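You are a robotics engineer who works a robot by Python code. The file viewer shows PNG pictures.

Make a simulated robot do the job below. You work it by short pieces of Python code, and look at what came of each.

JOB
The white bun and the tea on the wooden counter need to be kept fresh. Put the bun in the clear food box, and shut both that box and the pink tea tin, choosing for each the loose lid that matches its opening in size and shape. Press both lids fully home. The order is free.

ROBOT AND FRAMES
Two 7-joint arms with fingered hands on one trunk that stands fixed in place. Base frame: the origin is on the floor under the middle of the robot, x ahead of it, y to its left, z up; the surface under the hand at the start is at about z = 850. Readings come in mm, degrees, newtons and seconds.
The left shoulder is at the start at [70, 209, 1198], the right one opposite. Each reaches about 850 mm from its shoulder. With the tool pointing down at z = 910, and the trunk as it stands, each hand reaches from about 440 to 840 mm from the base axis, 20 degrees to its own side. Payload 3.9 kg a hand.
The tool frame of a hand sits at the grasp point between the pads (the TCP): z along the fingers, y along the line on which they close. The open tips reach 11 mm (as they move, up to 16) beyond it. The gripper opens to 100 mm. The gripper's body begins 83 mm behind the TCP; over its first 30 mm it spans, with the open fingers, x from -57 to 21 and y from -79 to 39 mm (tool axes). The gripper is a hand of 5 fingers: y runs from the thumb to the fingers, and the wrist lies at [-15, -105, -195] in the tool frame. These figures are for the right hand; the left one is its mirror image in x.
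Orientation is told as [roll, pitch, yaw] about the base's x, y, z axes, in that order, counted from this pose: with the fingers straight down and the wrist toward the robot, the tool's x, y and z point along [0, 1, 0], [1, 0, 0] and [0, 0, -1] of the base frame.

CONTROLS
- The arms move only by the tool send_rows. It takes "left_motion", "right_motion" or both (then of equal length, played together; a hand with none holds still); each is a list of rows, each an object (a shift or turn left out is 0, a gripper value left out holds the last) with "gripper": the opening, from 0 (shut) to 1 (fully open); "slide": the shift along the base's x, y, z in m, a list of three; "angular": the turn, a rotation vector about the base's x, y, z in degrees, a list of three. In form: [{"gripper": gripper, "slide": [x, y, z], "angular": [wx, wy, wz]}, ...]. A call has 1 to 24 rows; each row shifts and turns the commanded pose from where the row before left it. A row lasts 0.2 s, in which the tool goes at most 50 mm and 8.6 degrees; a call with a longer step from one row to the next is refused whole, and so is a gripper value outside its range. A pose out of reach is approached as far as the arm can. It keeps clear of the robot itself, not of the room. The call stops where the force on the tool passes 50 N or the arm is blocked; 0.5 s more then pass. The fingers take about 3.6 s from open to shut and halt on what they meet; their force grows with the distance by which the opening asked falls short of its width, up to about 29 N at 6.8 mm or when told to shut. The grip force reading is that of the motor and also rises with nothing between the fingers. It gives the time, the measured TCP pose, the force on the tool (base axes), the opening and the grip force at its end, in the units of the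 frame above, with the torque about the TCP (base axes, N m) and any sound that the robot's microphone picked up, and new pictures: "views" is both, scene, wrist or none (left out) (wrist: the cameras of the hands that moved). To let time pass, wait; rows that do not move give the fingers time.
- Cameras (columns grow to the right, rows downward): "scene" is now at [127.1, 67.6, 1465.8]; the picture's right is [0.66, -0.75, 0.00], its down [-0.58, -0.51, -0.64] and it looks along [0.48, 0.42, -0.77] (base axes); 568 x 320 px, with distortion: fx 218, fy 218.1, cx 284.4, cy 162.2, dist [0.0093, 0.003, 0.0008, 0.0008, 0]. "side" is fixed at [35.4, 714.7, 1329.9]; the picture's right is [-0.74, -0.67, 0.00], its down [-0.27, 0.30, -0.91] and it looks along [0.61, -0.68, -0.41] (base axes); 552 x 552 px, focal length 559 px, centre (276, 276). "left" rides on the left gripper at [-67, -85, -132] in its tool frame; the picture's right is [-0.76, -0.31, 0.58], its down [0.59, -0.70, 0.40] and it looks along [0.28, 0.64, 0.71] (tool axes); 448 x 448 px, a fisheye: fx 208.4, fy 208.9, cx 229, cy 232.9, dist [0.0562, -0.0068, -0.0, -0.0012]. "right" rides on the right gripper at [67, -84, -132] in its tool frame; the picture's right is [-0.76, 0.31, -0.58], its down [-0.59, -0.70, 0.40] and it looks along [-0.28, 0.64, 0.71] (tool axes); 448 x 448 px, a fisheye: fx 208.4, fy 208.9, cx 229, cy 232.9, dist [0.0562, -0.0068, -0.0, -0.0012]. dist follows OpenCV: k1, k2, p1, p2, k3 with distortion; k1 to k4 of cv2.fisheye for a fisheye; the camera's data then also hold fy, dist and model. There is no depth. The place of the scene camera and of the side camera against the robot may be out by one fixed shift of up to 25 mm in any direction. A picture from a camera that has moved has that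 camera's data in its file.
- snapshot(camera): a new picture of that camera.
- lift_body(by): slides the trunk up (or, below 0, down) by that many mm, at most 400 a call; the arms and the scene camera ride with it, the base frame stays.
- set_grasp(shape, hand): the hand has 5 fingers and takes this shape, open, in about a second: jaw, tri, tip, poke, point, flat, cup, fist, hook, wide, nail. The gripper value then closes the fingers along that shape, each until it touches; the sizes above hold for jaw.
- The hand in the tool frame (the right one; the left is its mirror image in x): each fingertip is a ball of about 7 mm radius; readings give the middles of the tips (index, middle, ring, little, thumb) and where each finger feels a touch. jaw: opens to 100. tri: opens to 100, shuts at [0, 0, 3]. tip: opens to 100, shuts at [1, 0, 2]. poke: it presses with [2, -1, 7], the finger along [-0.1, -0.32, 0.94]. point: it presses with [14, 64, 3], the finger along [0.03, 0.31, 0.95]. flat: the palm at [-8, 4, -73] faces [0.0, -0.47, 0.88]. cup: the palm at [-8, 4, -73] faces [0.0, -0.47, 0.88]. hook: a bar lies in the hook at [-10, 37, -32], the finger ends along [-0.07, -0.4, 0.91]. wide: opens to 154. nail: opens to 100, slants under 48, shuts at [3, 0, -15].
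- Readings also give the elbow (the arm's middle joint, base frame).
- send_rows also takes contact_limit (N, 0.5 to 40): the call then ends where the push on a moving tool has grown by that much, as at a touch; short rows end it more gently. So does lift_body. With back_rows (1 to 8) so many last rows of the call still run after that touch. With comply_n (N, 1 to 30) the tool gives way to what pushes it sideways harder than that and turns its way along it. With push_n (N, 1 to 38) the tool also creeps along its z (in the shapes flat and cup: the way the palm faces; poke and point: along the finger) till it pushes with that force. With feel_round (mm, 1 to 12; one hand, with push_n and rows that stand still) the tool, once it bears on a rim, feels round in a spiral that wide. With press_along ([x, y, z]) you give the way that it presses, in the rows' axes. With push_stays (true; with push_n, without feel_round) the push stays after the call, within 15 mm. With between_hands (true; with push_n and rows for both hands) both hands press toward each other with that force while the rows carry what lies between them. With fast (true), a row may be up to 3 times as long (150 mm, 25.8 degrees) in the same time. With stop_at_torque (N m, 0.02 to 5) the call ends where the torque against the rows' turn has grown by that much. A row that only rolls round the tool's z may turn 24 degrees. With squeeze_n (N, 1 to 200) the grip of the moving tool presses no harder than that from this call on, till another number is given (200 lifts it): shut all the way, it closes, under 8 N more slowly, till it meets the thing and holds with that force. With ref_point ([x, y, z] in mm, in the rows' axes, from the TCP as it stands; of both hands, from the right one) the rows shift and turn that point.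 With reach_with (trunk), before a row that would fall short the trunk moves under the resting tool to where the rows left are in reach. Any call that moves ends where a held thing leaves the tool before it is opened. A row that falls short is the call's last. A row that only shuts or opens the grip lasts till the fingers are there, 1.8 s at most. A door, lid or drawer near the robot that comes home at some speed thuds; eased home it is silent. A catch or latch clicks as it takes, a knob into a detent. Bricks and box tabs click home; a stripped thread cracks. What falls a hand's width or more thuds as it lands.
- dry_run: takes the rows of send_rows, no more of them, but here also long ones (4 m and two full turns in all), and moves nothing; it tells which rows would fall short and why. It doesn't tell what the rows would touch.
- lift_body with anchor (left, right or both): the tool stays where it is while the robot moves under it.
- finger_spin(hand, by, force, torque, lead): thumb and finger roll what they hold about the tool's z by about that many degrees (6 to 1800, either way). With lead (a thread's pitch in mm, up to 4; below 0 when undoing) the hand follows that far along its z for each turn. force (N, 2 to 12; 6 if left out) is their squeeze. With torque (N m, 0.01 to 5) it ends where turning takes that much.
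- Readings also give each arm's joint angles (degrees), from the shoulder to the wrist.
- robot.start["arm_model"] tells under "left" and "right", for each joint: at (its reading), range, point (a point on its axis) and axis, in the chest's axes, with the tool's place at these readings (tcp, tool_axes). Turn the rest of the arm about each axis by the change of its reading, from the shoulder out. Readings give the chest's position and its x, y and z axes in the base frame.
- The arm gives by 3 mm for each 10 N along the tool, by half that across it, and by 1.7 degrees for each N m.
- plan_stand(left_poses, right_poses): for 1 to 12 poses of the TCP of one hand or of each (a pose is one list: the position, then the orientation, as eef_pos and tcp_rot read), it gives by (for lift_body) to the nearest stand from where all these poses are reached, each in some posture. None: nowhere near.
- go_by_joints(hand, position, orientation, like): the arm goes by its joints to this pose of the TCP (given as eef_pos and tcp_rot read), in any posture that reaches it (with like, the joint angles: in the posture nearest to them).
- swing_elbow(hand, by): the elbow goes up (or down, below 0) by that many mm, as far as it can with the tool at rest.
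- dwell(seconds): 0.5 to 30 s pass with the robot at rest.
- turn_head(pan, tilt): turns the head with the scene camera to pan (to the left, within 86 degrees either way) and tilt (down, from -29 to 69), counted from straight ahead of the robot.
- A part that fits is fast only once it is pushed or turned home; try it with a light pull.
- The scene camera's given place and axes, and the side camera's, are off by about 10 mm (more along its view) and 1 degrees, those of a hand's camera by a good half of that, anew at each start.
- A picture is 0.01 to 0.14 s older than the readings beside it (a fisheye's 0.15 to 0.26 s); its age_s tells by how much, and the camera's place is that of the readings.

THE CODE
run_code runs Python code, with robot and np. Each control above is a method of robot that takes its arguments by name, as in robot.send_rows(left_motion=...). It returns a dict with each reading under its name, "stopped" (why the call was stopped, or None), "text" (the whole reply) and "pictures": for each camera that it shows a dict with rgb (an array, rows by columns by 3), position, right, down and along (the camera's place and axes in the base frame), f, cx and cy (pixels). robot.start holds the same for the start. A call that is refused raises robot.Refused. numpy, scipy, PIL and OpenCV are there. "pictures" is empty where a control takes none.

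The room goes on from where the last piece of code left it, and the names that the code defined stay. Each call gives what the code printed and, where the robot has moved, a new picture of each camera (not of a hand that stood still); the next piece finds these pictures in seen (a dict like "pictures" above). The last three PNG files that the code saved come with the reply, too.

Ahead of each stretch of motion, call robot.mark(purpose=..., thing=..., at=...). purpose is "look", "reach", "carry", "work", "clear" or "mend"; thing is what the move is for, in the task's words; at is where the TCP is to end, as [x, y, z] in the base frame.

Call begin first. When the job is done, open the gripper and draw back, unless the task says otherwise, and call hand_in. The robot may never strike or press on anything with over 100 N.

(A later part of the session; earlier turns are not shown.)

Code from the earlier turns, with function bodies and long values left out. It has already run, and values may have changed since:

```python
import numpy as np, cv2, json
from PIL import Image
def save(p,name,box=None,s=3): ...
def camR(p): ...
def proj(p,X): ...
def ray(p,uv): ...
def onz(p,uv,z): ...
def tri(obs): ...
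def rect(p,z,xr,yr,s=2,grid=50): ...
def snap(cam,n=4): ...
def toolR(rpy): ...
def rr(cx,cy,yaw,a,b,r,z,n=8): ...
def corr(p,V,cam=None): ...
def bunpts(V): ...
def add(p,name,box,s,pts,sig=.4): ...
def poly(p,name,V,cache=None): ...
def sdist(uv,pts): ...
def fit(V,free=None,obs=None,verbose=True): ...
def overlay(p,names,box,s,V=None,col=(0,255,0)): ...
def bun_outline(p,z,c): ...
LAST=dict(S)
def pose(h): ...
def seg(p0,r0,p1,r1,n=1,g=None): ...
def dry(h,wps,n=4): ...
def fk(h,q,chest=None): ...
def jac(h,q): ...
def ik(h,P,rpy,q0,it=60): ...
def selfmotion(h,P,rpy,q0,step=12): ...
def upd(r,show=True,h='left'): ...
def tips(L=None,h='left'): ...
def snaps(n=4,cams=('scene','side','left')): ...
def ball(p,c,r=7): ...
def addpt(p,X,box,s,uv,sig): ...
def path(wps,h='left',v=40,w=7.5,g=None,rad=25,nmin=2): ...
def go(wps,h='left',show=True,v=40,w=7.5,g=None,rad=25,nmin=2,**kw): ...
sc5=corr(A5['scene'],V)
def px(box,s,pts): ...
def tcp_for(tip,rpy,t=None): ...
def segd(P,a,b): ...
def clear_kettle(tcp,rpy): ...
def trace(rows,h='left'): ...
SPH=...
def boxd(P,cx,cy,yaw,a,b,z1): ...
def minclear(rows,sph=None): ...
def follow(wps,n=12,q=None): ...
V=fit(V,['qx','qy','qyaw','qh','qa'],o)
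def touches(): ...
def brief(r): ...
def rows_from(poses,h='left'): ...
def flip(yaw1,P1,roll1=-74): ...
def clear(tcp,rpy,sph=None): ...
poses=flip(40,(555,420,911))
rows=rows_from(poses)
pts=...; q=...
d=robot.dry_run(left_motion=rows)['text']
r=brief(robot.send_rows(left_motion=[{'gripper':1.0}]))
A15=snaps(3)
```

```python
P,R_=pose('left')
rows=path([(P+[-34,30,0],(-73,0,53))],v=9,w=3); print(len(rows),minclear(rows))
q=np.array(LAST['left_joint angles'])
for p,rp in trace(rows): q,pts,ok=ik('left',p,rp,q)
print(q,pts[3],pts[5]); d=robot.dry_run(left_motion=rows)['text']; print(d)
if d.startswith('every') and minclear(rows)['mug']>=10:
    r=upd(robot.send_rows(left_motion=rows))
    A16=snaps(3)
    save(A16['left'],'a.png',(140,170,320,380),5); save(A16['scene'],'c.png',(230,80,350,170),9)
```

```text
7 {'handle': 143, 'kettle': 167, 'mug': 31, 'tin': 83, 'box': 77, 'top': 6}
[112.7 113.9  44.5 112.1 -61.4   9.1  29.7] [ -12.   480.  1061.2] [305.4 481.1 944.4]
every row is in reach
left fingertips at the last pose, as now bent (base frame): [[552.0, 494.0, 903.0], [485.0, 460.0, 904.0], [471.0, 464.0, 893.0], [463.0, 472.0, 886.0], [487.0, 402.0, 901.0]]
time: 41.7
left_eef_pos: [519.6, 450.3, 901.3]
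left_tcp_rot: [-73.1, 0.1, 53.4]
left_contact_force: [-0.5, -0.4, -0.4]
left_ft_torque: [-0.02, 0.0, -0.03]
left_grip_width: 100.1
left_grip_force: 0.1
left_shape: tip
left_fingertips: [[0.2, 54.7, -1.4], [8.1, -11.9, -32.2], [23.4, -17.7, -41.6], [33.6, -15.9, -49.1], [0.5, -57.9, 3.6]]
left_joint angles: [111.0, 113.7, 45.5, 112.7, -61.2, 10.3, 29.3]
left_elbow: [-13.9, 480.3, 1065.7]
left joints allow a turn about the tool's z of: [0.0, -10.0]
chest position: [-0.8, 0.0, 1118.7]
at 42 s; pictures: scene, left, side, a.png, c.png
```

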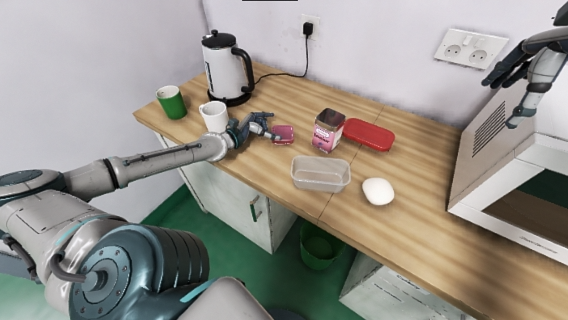

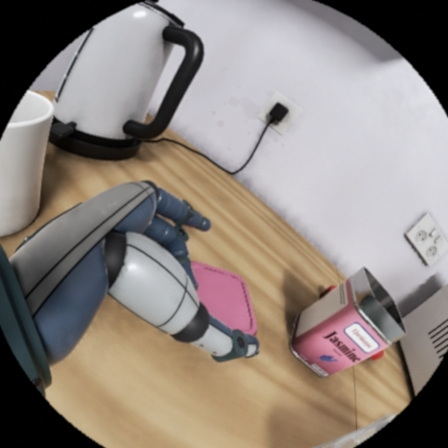

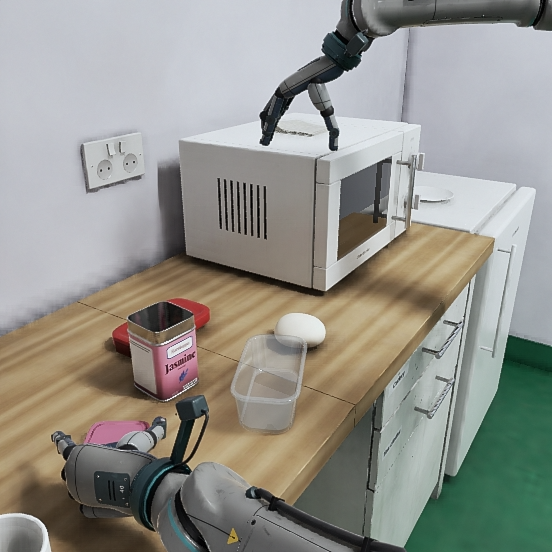

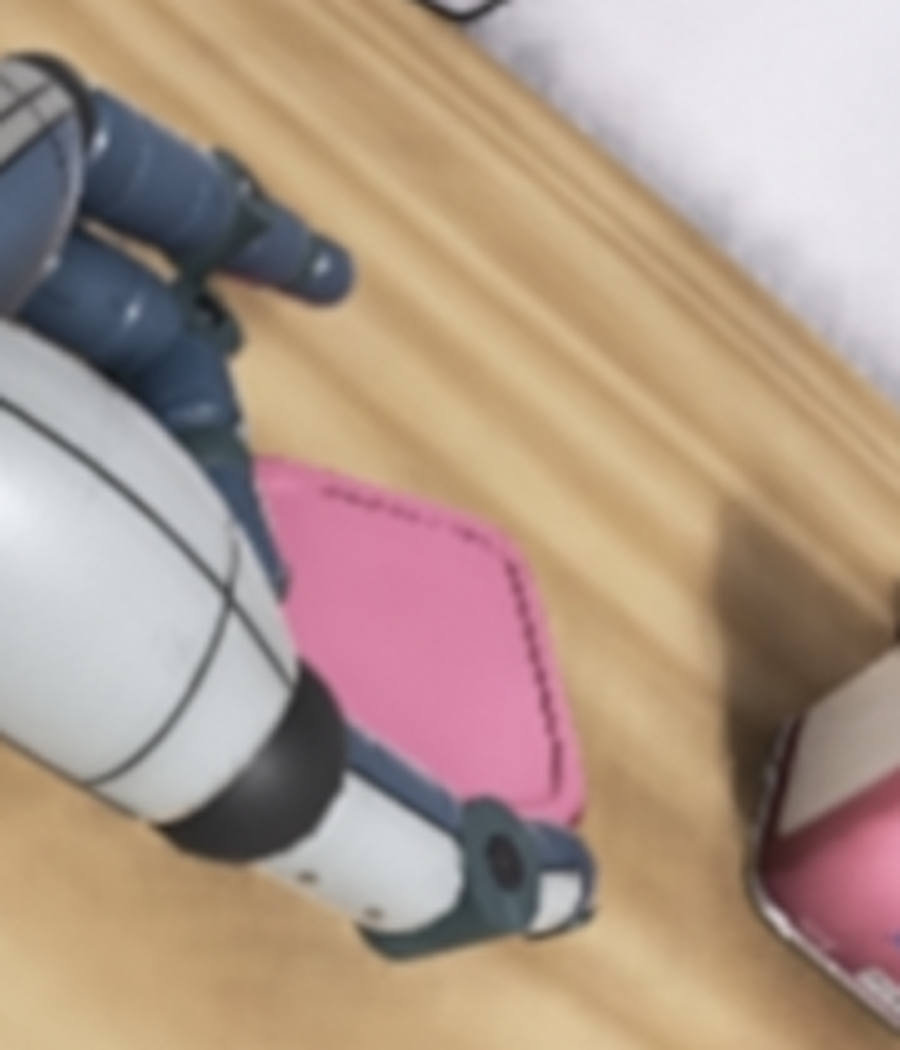

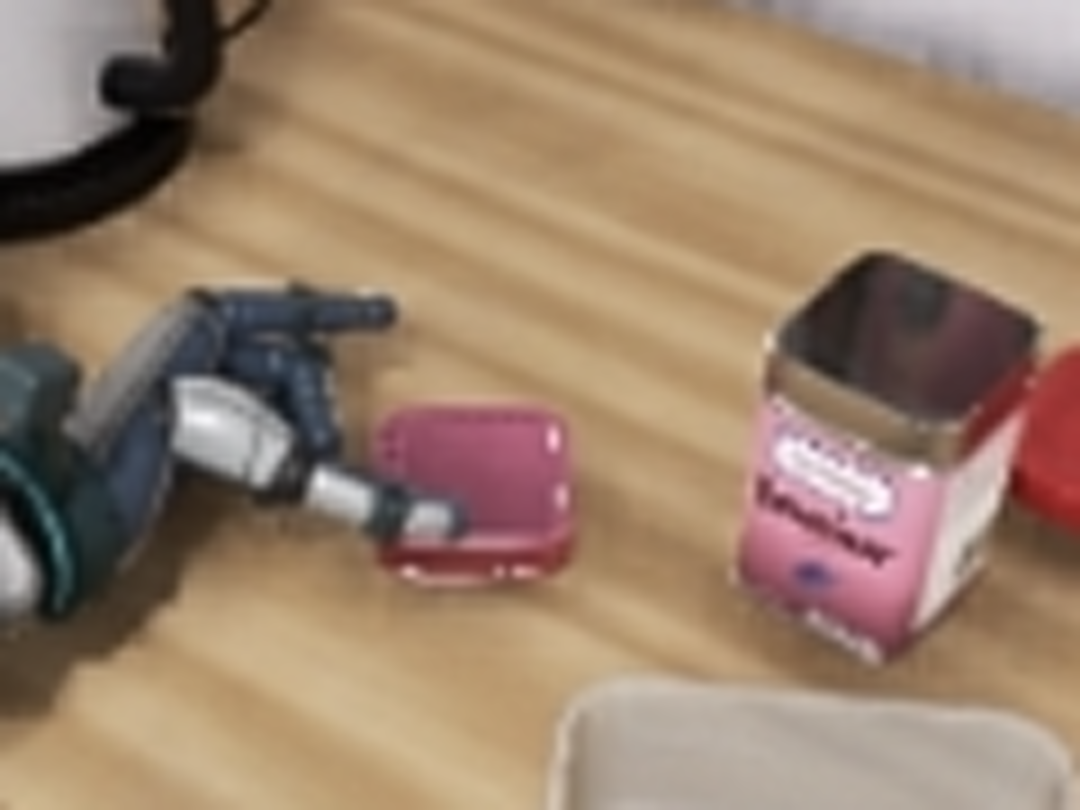

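```python
V.update(qx=535,qy=428,qyaw=42,qh=16.6,qa=75.6)
o=[(A16['scene'],'q_top',px((230,80),9,[(378,440),(410,408),(480,404),(550,408),(572,440),(573,510),(550,543),(480,546)]),.4),
   (A16['scene'],'q_bot',px((230,80),9,[(420,578),(480,578),(540,575)]),.5),
   (A16['left'],'q_top',px((140,170),5,[(265,457),(340,472),(430,498),(500,525),(528,570),(555,680),(582,795)]),.6)]
V=fit(V,['qx','qy','qyaw'],o)
CH=np.array([0,-.4,1198.3]); sv=dict(LAST); LAST['left_eef_pos']=np.array(LAST['left_eef_pos'])+[0,0,79]
c=(V['qx'],V['qy'])
for ya in (V['qyaw'],V['qyaw']-90):
    follow([((545,425,970),(-55,0,30)),((*c,930),(0,0,ya)),((*c,862),(0,0,ya)),((*c,990),(0,0,ya/2)),((608,301,990),(0,0,2.7)),((608,301,960),(0,0,2.7))]); print()
LAST.update(sv)
```

```text
qx 540.18±0.63; qy 435.12±0.49; qyaw 42.35±1.48
[('scene', 'q_top', 0.44), ('scene', 'q_bot', 0.98), ('left', 'q_top', 0.88)]
[545 425 970] (-55, 0, 30) True [130. 105.  37. 100. -53. -26.  25.] elbow [  41.  491. 1142.] w [ 370.  518. 1070.] {'handle': 136, 'kettle': 158, 'mug': 50, 'tin': 97, 'box': 106, 'top': 85}
[540. 435. 930.] (0, 0, np.float64(42.34748823124178)) True [ 112.   80.   54.  106. -107.  -77.  103.] elbow [ 145.  488. 1210.] w [ 452.  375. 1125.] {'handle': 137, 'kettle': 159, 'mug': 73, 'tin': 74, 'box': 83, 'top': 87}
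[540. 435. 862.] (0, 0, np.float64(42.34748823124178)) True [ 105.   75.   50.  102. -115.  -67.  108.] elbow [ 167.  481. 1204.] w [ 452.  375. 1057.] {'handle': 154, 'kettle': 185, 'mug': 117, 'tin': 27, 'box': 75, 'top': 19}
[540. 435. 990.] (0, 0, np.float64(21.17374411562089)) True [118.  88.  59. 108. -97. -71.  68.] elbow [ 109.  495. 1202.] w [ 436.  411. 1185.] {'handle': 154, 'kettle': 181, 'mug': 117, 'tin': 35, 'box': 76, 'top': 30}
[608 301 990] (0, 0, 2.7) True [114.  66.  60. 101. -92. -60.  62.] elbow [ 204.  461. 1240.] w [ 502.  311. 1185.] {'handle': 168, 'kettle': 192, 'mug': 159, 'tin': 35, 'box': 106, 'top': 147}
[608 301 960] (0, 0, 2.7) True [111.  65.  58. 101. -97. -56.  63.] elbow [ 209.  460. 1234.] w [ 502.  311. 1155.] {'handle': 286, 'kettle': 319, 'mug': 279, 'tin': 10, 'box': 83, 'top': 117}

[545 425 970] (-55, 0, 30) True [130. 105.  37. 100. -53. -26.  25.] elbow [  41.  491. 1142.] w [ 370.  518. 1070.] {'handle': 136, 'kettle': 158, 'mug': 50, 'tin': 97, 'box': 106, 'top': 85}
[540. 435. 930.] (0, 0, np.float64(-47.65251176875822)) True [134.  67.  17.  79. -11. -55. -61.] elbow [ 175.  471. 1260.] w [ 480.  523. 1125.] {'handle': 126, 'kettle': 111, 'mug': 65, 'tin': 70, 'box': 107, 'top': 87}
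[540. 435. 862.] (0, 0, np.float64(-47.65251176875822)) True [117.  66.  25.  74.  -5. -49. -72.] elbow [ 198.  466. 1234.] w [ 480.  523. 1057.] {'handle': 122, 'kettle': 120, 'mug': 67, 'tin': 60, 'box': 116, 'top': 19}
[540. 435. 990.] (0, 0, np.float64(-23.82625588437911)) True [161.  59.  -8.  93. -20. -37. -37.] elbow [ 144.  457. 1326.] w [ 450.  491. 1185.] {'handle': 126, 'kettle': 123, 'mug': 76, 'tin': 61, 'box': 120, 'top': 30}
[608 301 990] (0, 0, 2.7) True [146.  16.  -6. 101.  -8.  -7.  -3.] elbow [ 251.  289. 1410.] w [ 502.  311. 1185.] {'handle': 177, 'kettle': 190, 'mug': 143, 'tin': 35, 'box': 106, 'top': 147}
[608 301 960] (0, 0, 2.7) True [141.  16.  -5. 101.  -9.  -3.  -4.] elbow [ 265.  291. 1395.] w [ 502.  311. 1155.] {'handle': 286, 'kettle': 319, 'mug': 279, 'tin': 10, 'box': 83, 'top': 117}
at 42 s; pictures: none, as the robot has not moved
```

```python
robot.mark(purpose='mend',thing='pink tin lid',at=[540,435,915])
r=upd(robot.lift_body(by=79,anchor='right'),False); print(r['stopped'],r['left_eef_pos'],r['right_eef_pos'],r['chest position'])
CH=np.array(LAST['chest position'])
rows=path([((535,435,975),(-45,0,38)),((V['qx'],V['qy'],915),(0,0,42.3))],w=7,rad=40); print(len(rows),minclear(rows))
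d=robot.dry_run(left_motion=rows)['text']; print(d)
if d.startswith('every'):
    r=upd(robot.send_rows(left_motion=rows),False); print(r['stopped'])
    r=upd(robot.set_grasp(shape='tri',hand='left'))
    A17=snaps(5)
    p=A17['left']; Image.fromarray(overlay(p,['q_top','q_bot'],(170,200,330,360),7)).save('a.png')
    p=A17['side']; Image.fromarray(overlay(p,['q_top','q_bot'],(60,390,180,500),9)).save('b.png')
```

```text
None [520.1, 449.7, 979.2] [609.9, -1.2, 1158.9] [0.6, 0.3, 1197.3]
13 {'handle': 146, 'kettle': 159, 'mug': 50, 'tin': 65, 'box': 78, 'top': 72}
every row is in reach
left fingertips at the last pose, as now bent (base frame): [[581.0, 471.0, 918.0], [526.0, 432.0, 949.0], [511.0, 441.0, 958.0], [506.0, 448.0, 966.0], [497.0, 396.0, 914.0]]
None
time: 49.2
left_eef_pos: [540.8, 436.4, 916.7]
left_tcp_rot: [-0.5, 0.2, 42.2]
left_contact_force: [0.3, 0.5, -0.3]
left_ft_torque: [-0.01, -0.03, -0.01]
left_grip_width: 98.9
left_grip_force: 0.1
left_shape: tri
left_fingertips: [[-9.1, 55.4, 0.3], [9.3, 51.7, 5.1], [23.4, -17.7, -41.6], [33.6, -15.9, -49.1], [0.5, -57.9, 3.6]]
left_joint angles: [92.4, 81.1, 73.7, 105.9, 27.4, 77.3, -121.7]
left_elbow: [144.0, 488.9, 1193.6]
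chest position: [-0.5, 1.7, 1197.7]
at 49 s; pictures: scene, left, side, a.png, b.png
```

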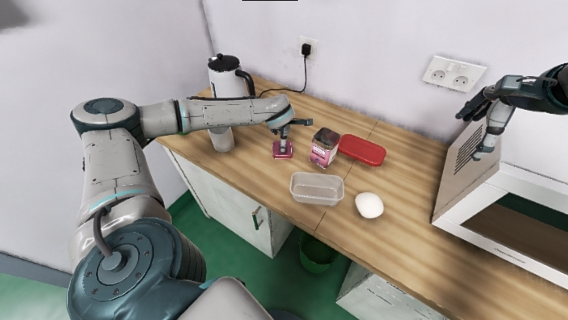

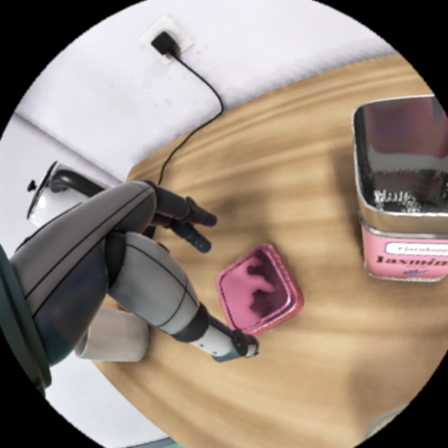

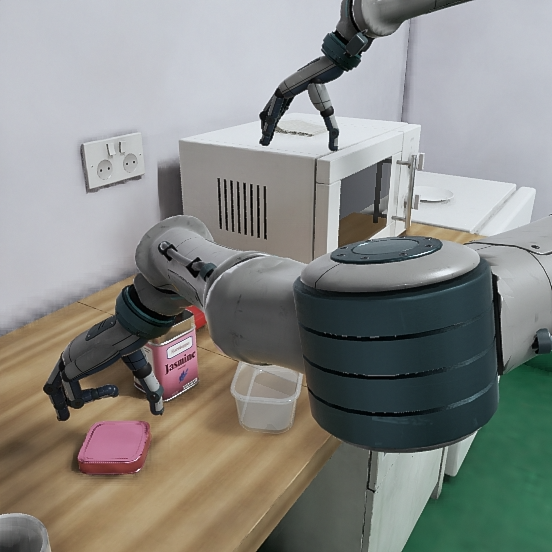

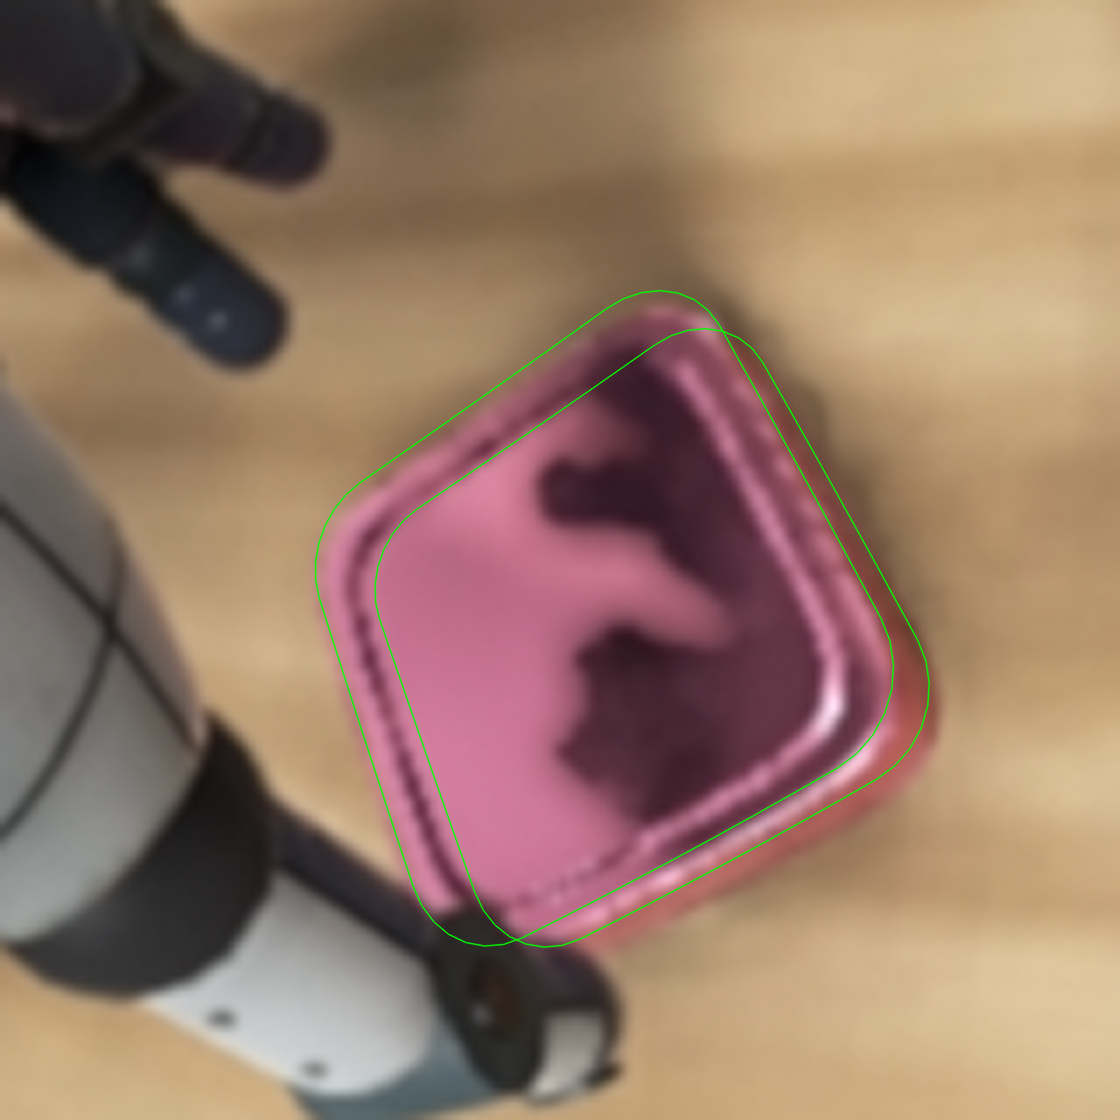

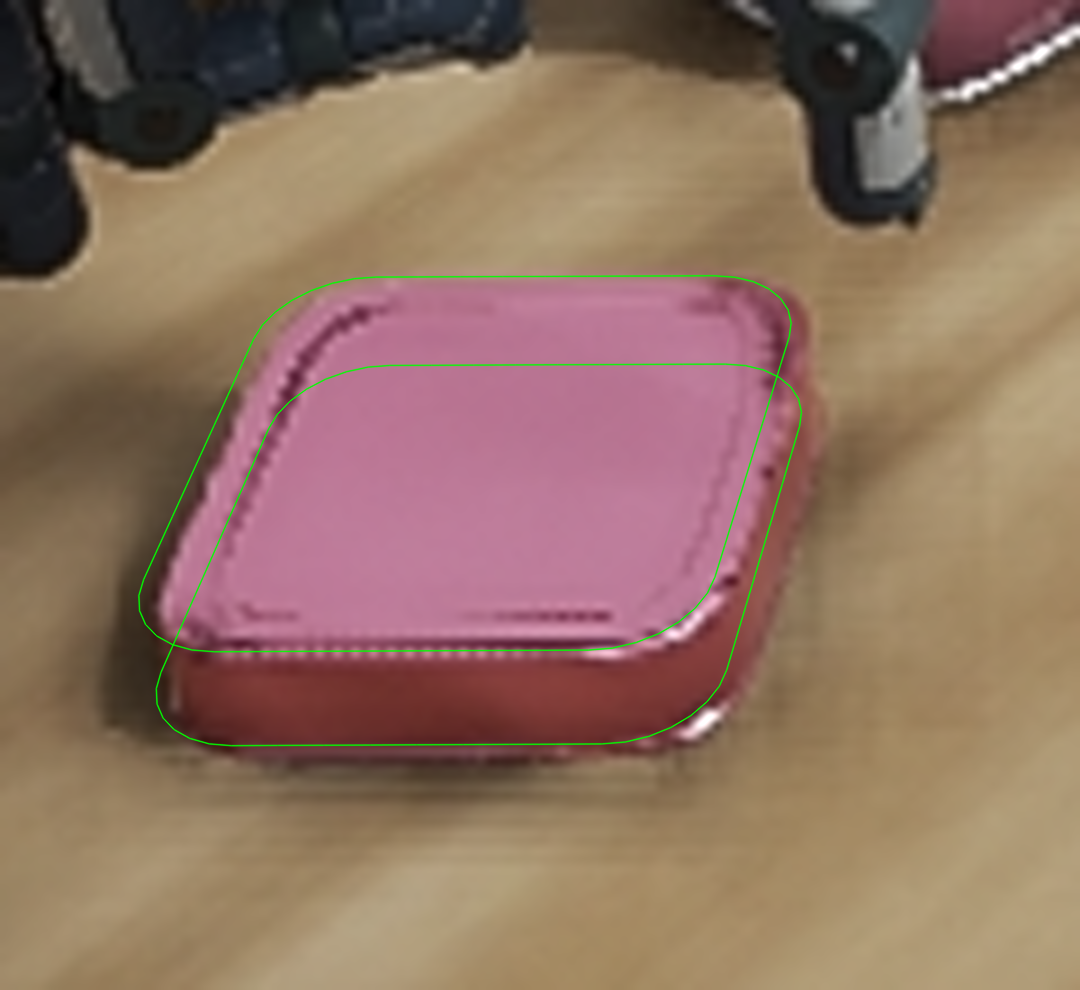

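```python
V.update(qx=538.4,qy=433.5)
robot.mark(purpose='reach',thing='pink tin lid',at=[538.4,433.5,863])
G=np.array([538.9,434,863.3]); GR=(0,0,42.3)
r=brief(robot.send_rows(left_motion=path([(G+[0,0,25],GR),(G,GR)],v=16,g=0.95),contact_limit=3))
print(tips())
```

```text
51.8 [537.6, 431.7, 863.0] [0.0, 0.2, 42.2] F [-0.1, 0.4, -0.5] None w 94.9 g 0.0 
   tips [[-10.1, 53.9, 0.9], [8.5, 54.5, 4.3], [23.4, -17.7, -41.6], [33.6, -15.9, -49.1], [0.2, -54.5, 3.4]] 
   touch None None None
[[584.3 460.4 861.9]
 [572.3 474.6 858.5]
 [508.9 437.2 904.7]
 [503.4 446.  912.2]
 [497.1 395.2 859.8]]
at 52 s; pictures: scene, left, side
```

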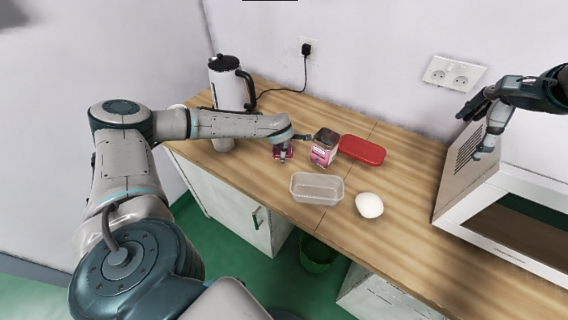

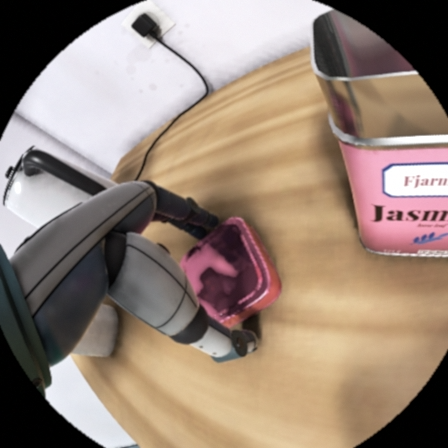

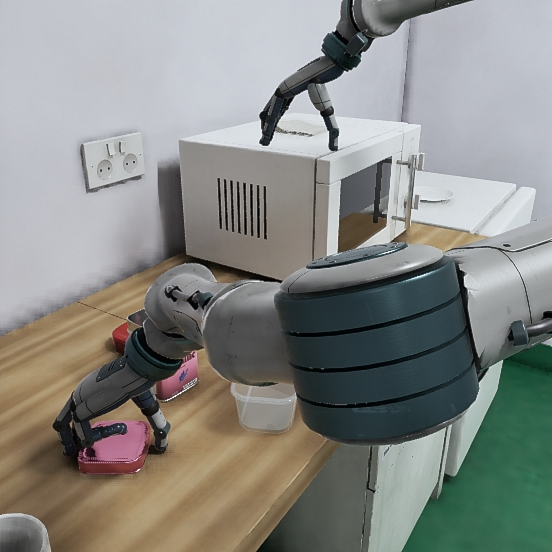

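```python
r=brief(robot.send_rows(left_motion=[{'slide':[0.001,0.001,0],'gripper':0.9},{'gripper':0.0}],squeeze_n=7))
A18=snaps(4)
robot.mark(purpose='carry',thing='pink tin lid',at=[608,301,972])
r=brief(robot.send_rows(left_motion=[{'slide':[0,0,0.004]},{'slide':[0,0,0.007]},{'slide':[0,0,0.005]}]))
A19=snaps(4)
a=overlay(A18['left'],['q_top','q_bot'],(160,190,300,360),6); b=overlay(A19['left'],[],(160,190,300,360),6)
Image.fromarray(np.hstack([a,b])).save('a.png')
a=overlay(A18['side'],['q_top','q_bot'],(45,380,180,490),6); b=overlay(A19['side'],[],(45,380,180,490),6)
Image.fromarray(np.hstack([a,b])).save('b.png')
```

```text
53.5 [539.0, 433.7, 863.5] [0.0, 0.1, 42.1] F [0.3, 0.0, 0.0] None w 77.6 g 6.7 
   tips [[-8.7, 47.0, 2.8], [9.1, 46.4, 4.8], [23.3, -17.9, -45.5], [31.1, -18.0, -54.7], [-0.4, -46.3, 3.2]] 
   touch [[-9.3, 40.3, -2.3], [9.6, 40.3, 4.0], None, None, [-0.7, -40.9, 2.8]] None None
54.5 [538.9, 433.2, 878.1] [0.6, 0.1, 42.1] F [0.7, 0.7, -0.6] None w 77.5 g 7.0 
   tips [[-8.7, 47.0, 2.8], [9.1, 46.4, 4.8], [23.2, -20.2, -55.4], [32.2, -17.4, -61.8], [-0.4, -46.3, 3.2]] 
   touch [[-9.2, 39.8, -1.2], [9.2, 41.5, 3.2], None, None, [0.1, -41.4, 3.1]] None None
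at 55 s; pictures: scene, left, side, a.png, b.png
```

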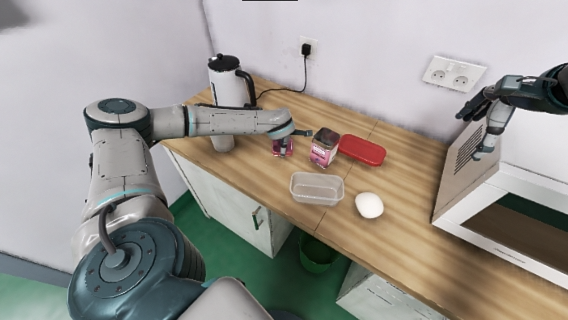

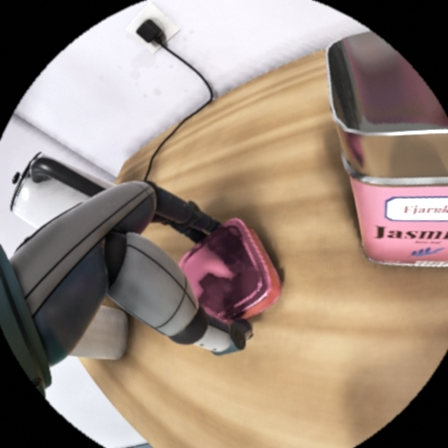

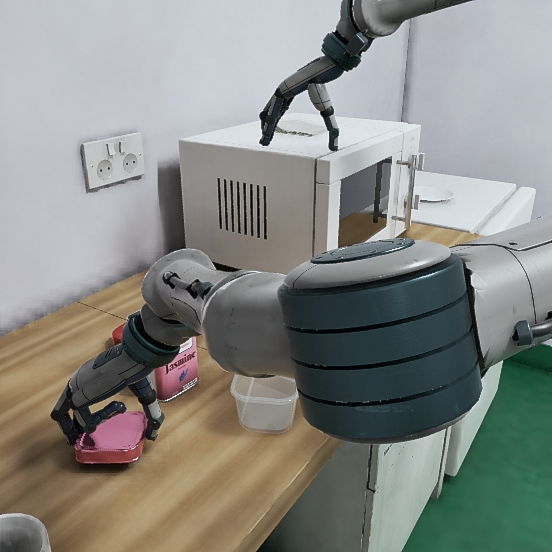

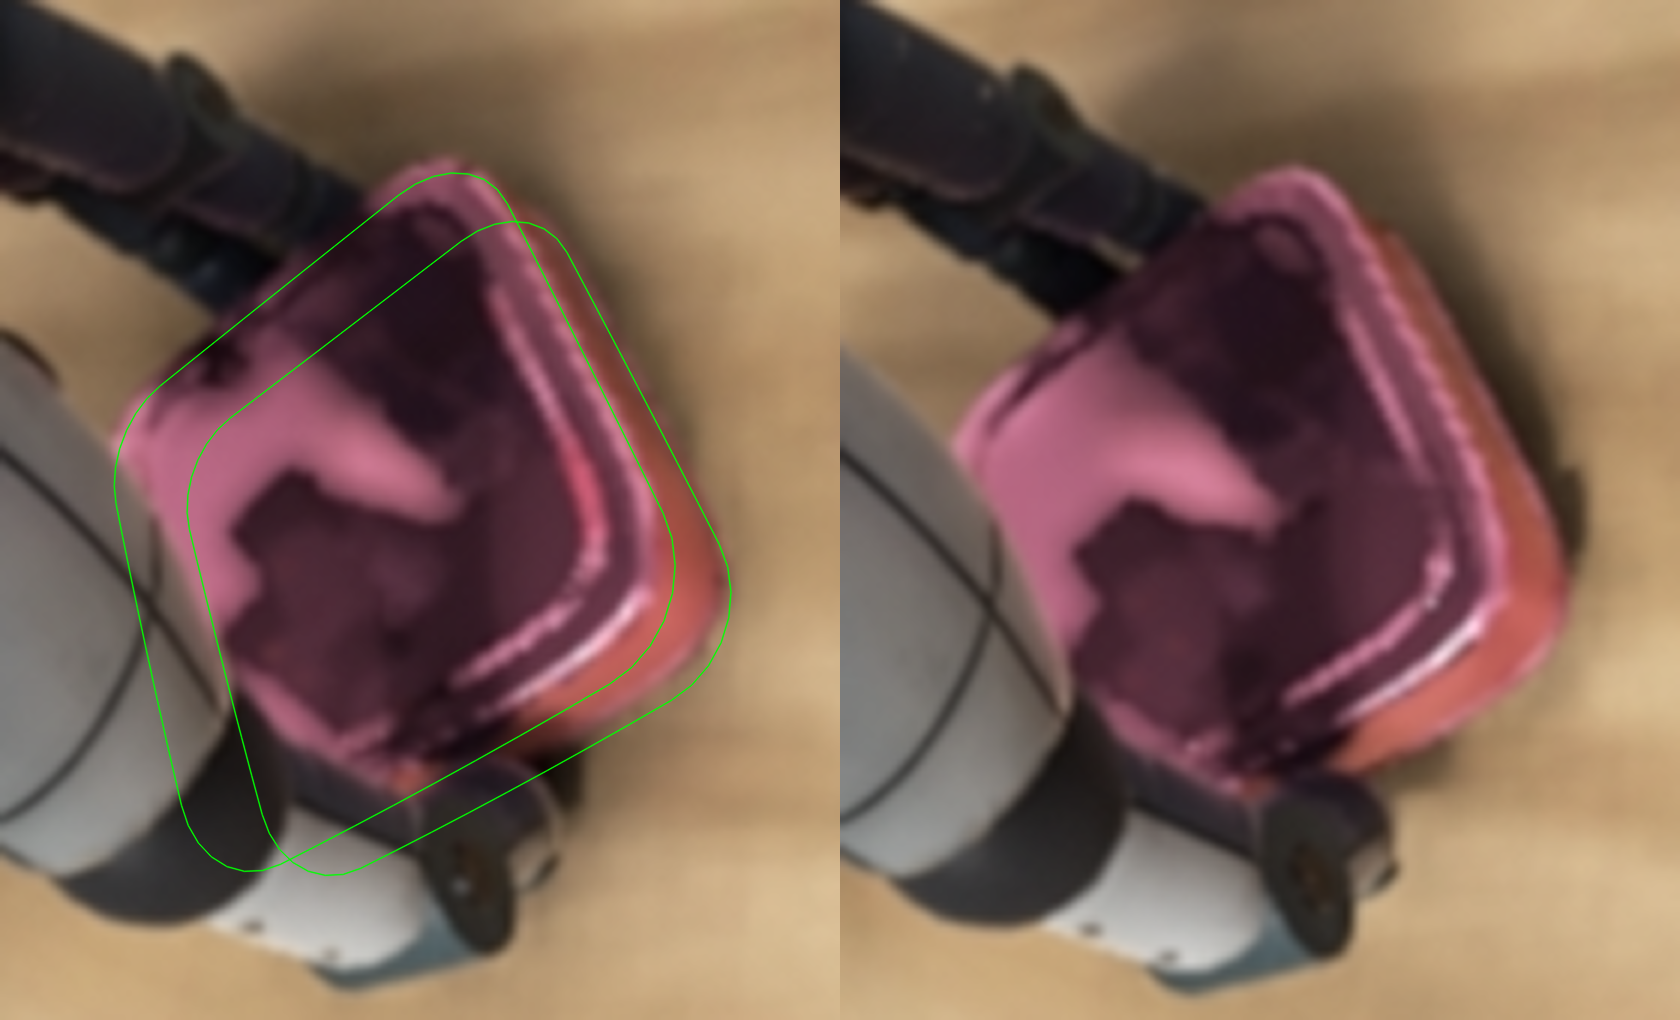

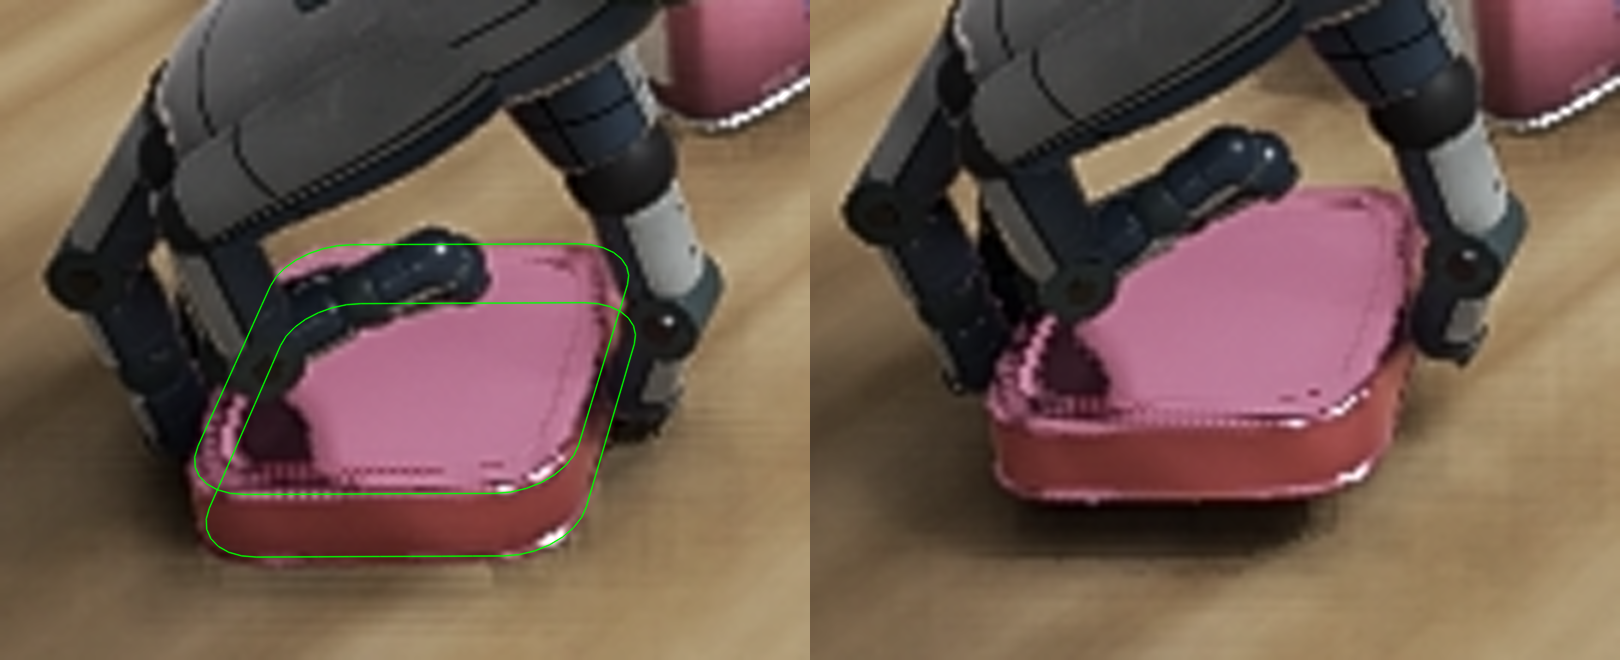

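```python
r=brief(robot.dwell(seconds=1.0))
A20=snaps(4)
def shift(a,b,box):
    f=lambda p:cv2.cvtColor(p['rgb'][box[1]:box[3],box[0]:box[2]],cv2.COLOR_RGB2GRAY).astype(np.float32)
    M=np.eye(2,3,dtype=np.float32); cc,M=cv2.findTransformECC(f(a),f(b),M,cv2.MOTION_TRANSLATION,(3,100,1e-6),None,1); return M[:,2].round(2).tolist()
print(shift(A19['side'],A20['side'],(75,445,145,470)),shift(A19['left'],A20['left'],(222,210,255,240)),shift(A19['left'],A20['left'],(255,270,290,310)),shift(A19['left'],A20['left'],(170,245,200,275)))
a=overlay(A19['left'],[],(160,190,300,360),6); b=overlay(A20['left'],[],(160,190,300,360),6)
Image.fromarray(np.hstack([a,b])).save('a.png')
```

```text
55.5 [538.8, 433.3, 877.8] [0.6, 0.1, 42.1] F [-0.3, -0.6, -0.3] [0.28, -0.15, -0.21] w 77.5 g 7.0 
   tips [[-8.7, 47.0, 2.8], [9.1, 46.4, 4.8], [22.6, -19.9, -55.2], [32.2, -16.0, -62.8], [-0.4, -46.3, 3.2]] 
   touch [[-9.3, 40.5, -1.0], [9.4, 41.3, 3.1], None, None, [0.3, -41.2, 3.3]] None None
[0.1899999976158142, 0.3199999928474426] [-0.0, -0.029999999329447746] [-0.009999999776482582, -0.019999999552965164] [0.10000000149011612, -0.009999999776482582]
at 56 s; pictures: scene, side, a.png
```

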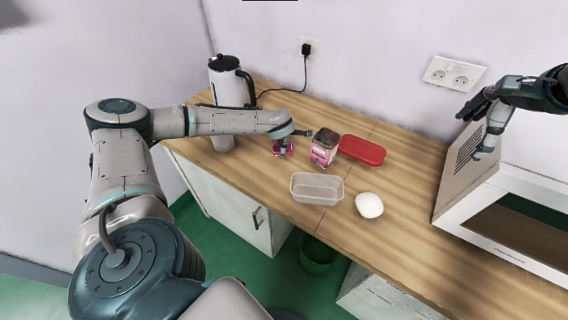

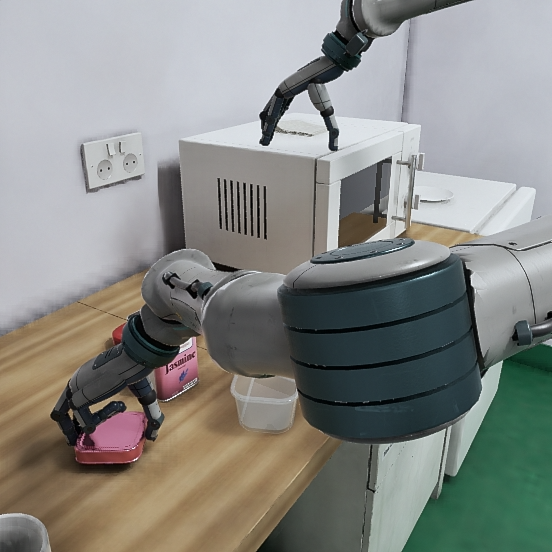

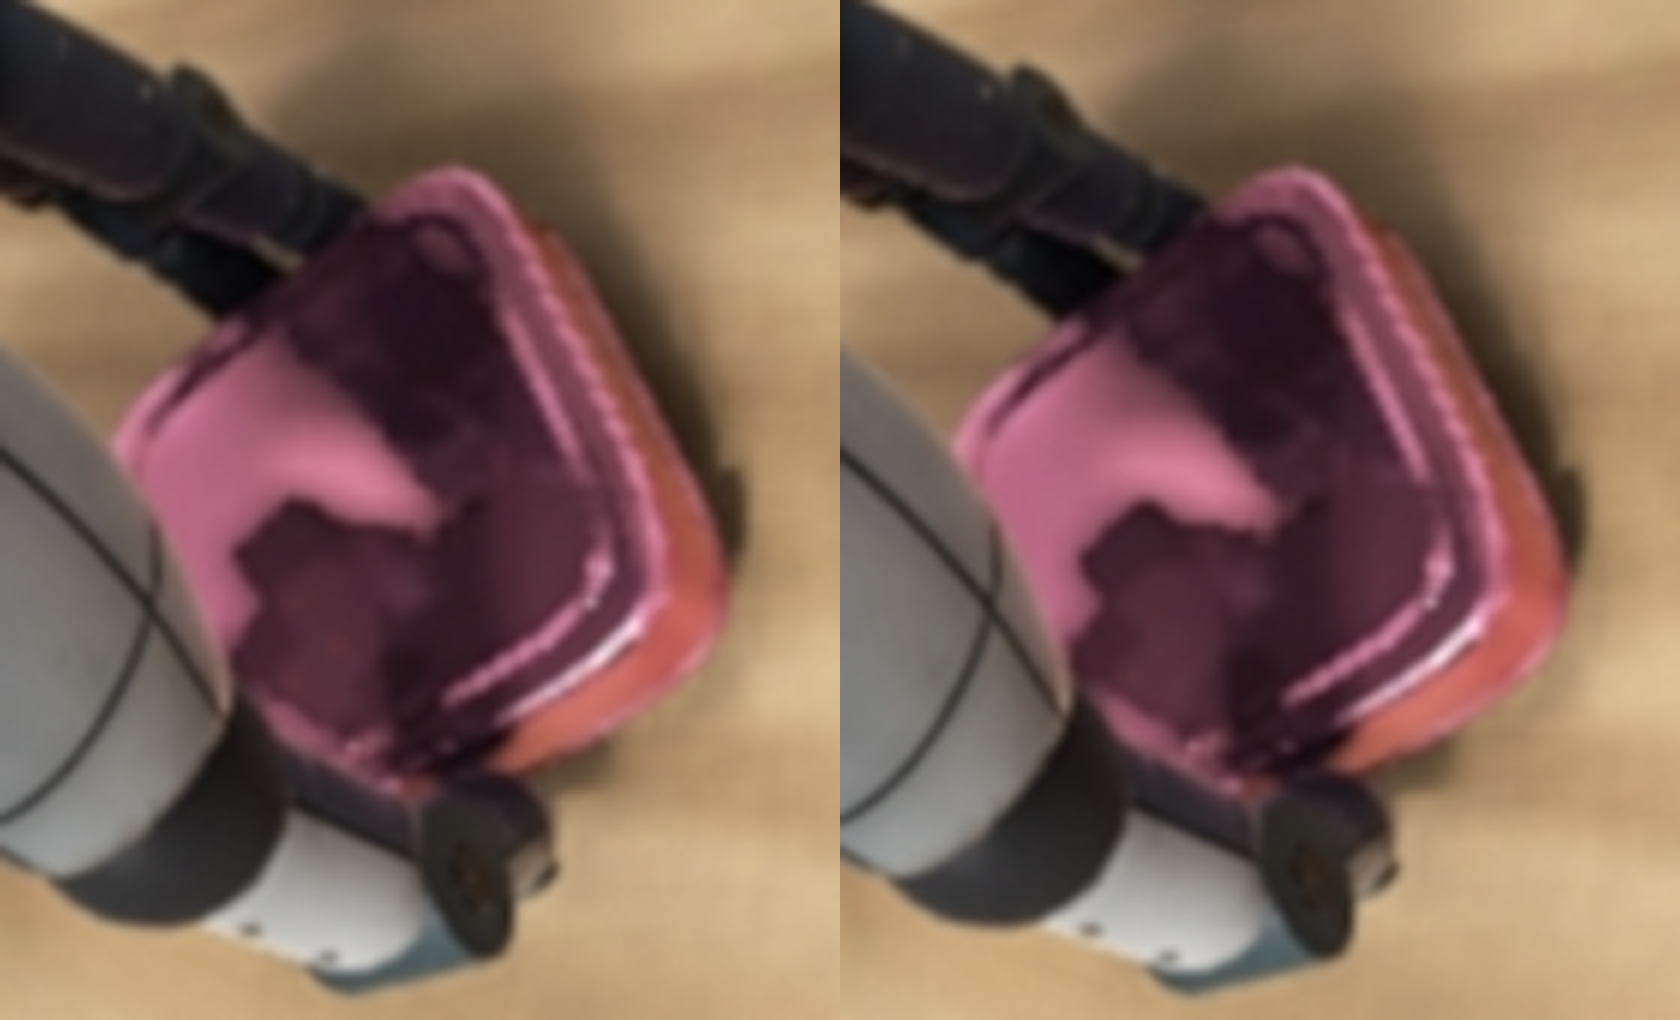

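```python
P,R_=pose('left')
rows=path([((542,428,950),(0,0,33)),((556,400,998),(0,0,22)),((608,301,998),(0,0,2.7)),((608,301,986),(0,0,2.7))],v=22,w=5,rad=14)
print(len(rows),minclear(rows),minclear(rows,[((x,y,13),3) for x in(-36,0,36) for y in(-45,0,45)]))
d=robot.dry_run(left_motion=rows)['text']; print(d)
if d.startswith('every'):
    r=upd(robot.send_rows(left_motion=rows))
    A21=snaps(6,('scene','side','left','right'))
    Image.fromarray(overlay(A21['left'],['tin_top','tin_bead','tin_bot'],(165,200,335,370),7)).save('a.png')
    save(A21['side'],'b.png',(110,270,210,370),12)
    save(A21['right'],'c.png',(45,115,125,210),12)
```

```text
13 {'handle': 158, 'kettle': 187, 'mug': 120, 'tin': 31, 'box': 73, 'top': 46} {'handle': 153, 'kettle': 189, 'mug': 140, 'tin': 4, 'box': 80, 'top': 21}
every row is in reach
left fingertips at the last pose, as now bent (base frame): [[656.0, 294.0, 985.0], [654.0, 312.0, 984.0], [587.0, 323.0, 1043.0], [591.0, 332.0, 1051.0], [562.0, 298.0, 985.0]]
time: 58.6
left_eef_pos: [608.3, 299.6, 988.8]
left_tcp_rot: [-0.4, -0.3, 2.9]
left_contact_force: [-0.8, -0.6, -0.1]
left_ft_torque: [-0.01, 0.0, -0.02]
left_grip_width: 77.5
left_grip_force: 7.7
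left_shape: tri
left_fingertips: [[-8.7, 47.0, 2.8], [9.1, 46.4, 4.8], [22.6, -19.9, -55.2], [31.7, -17.5, -63.2], [-0.4, -46.3, 3.2]]
left_touch: [[-9.2, 40.7, -1.5], [8.4, 41.6, 4.0], -, -, [0.0, -41.1, 3.9]]
left_joint angles: [97.0, 68.5, 79.3, 101.3, 49.2, 65.5, -153.9]
left_elbow: [200.7, 465.8, 1212.1]
left joints allow a turn about the tool's z of: [10.0, -150.0]
chest position: [-0.3, 1.6, 1198.0]
at 59 s; pictures: scene, left, side, a.png, b.png, c.png
```

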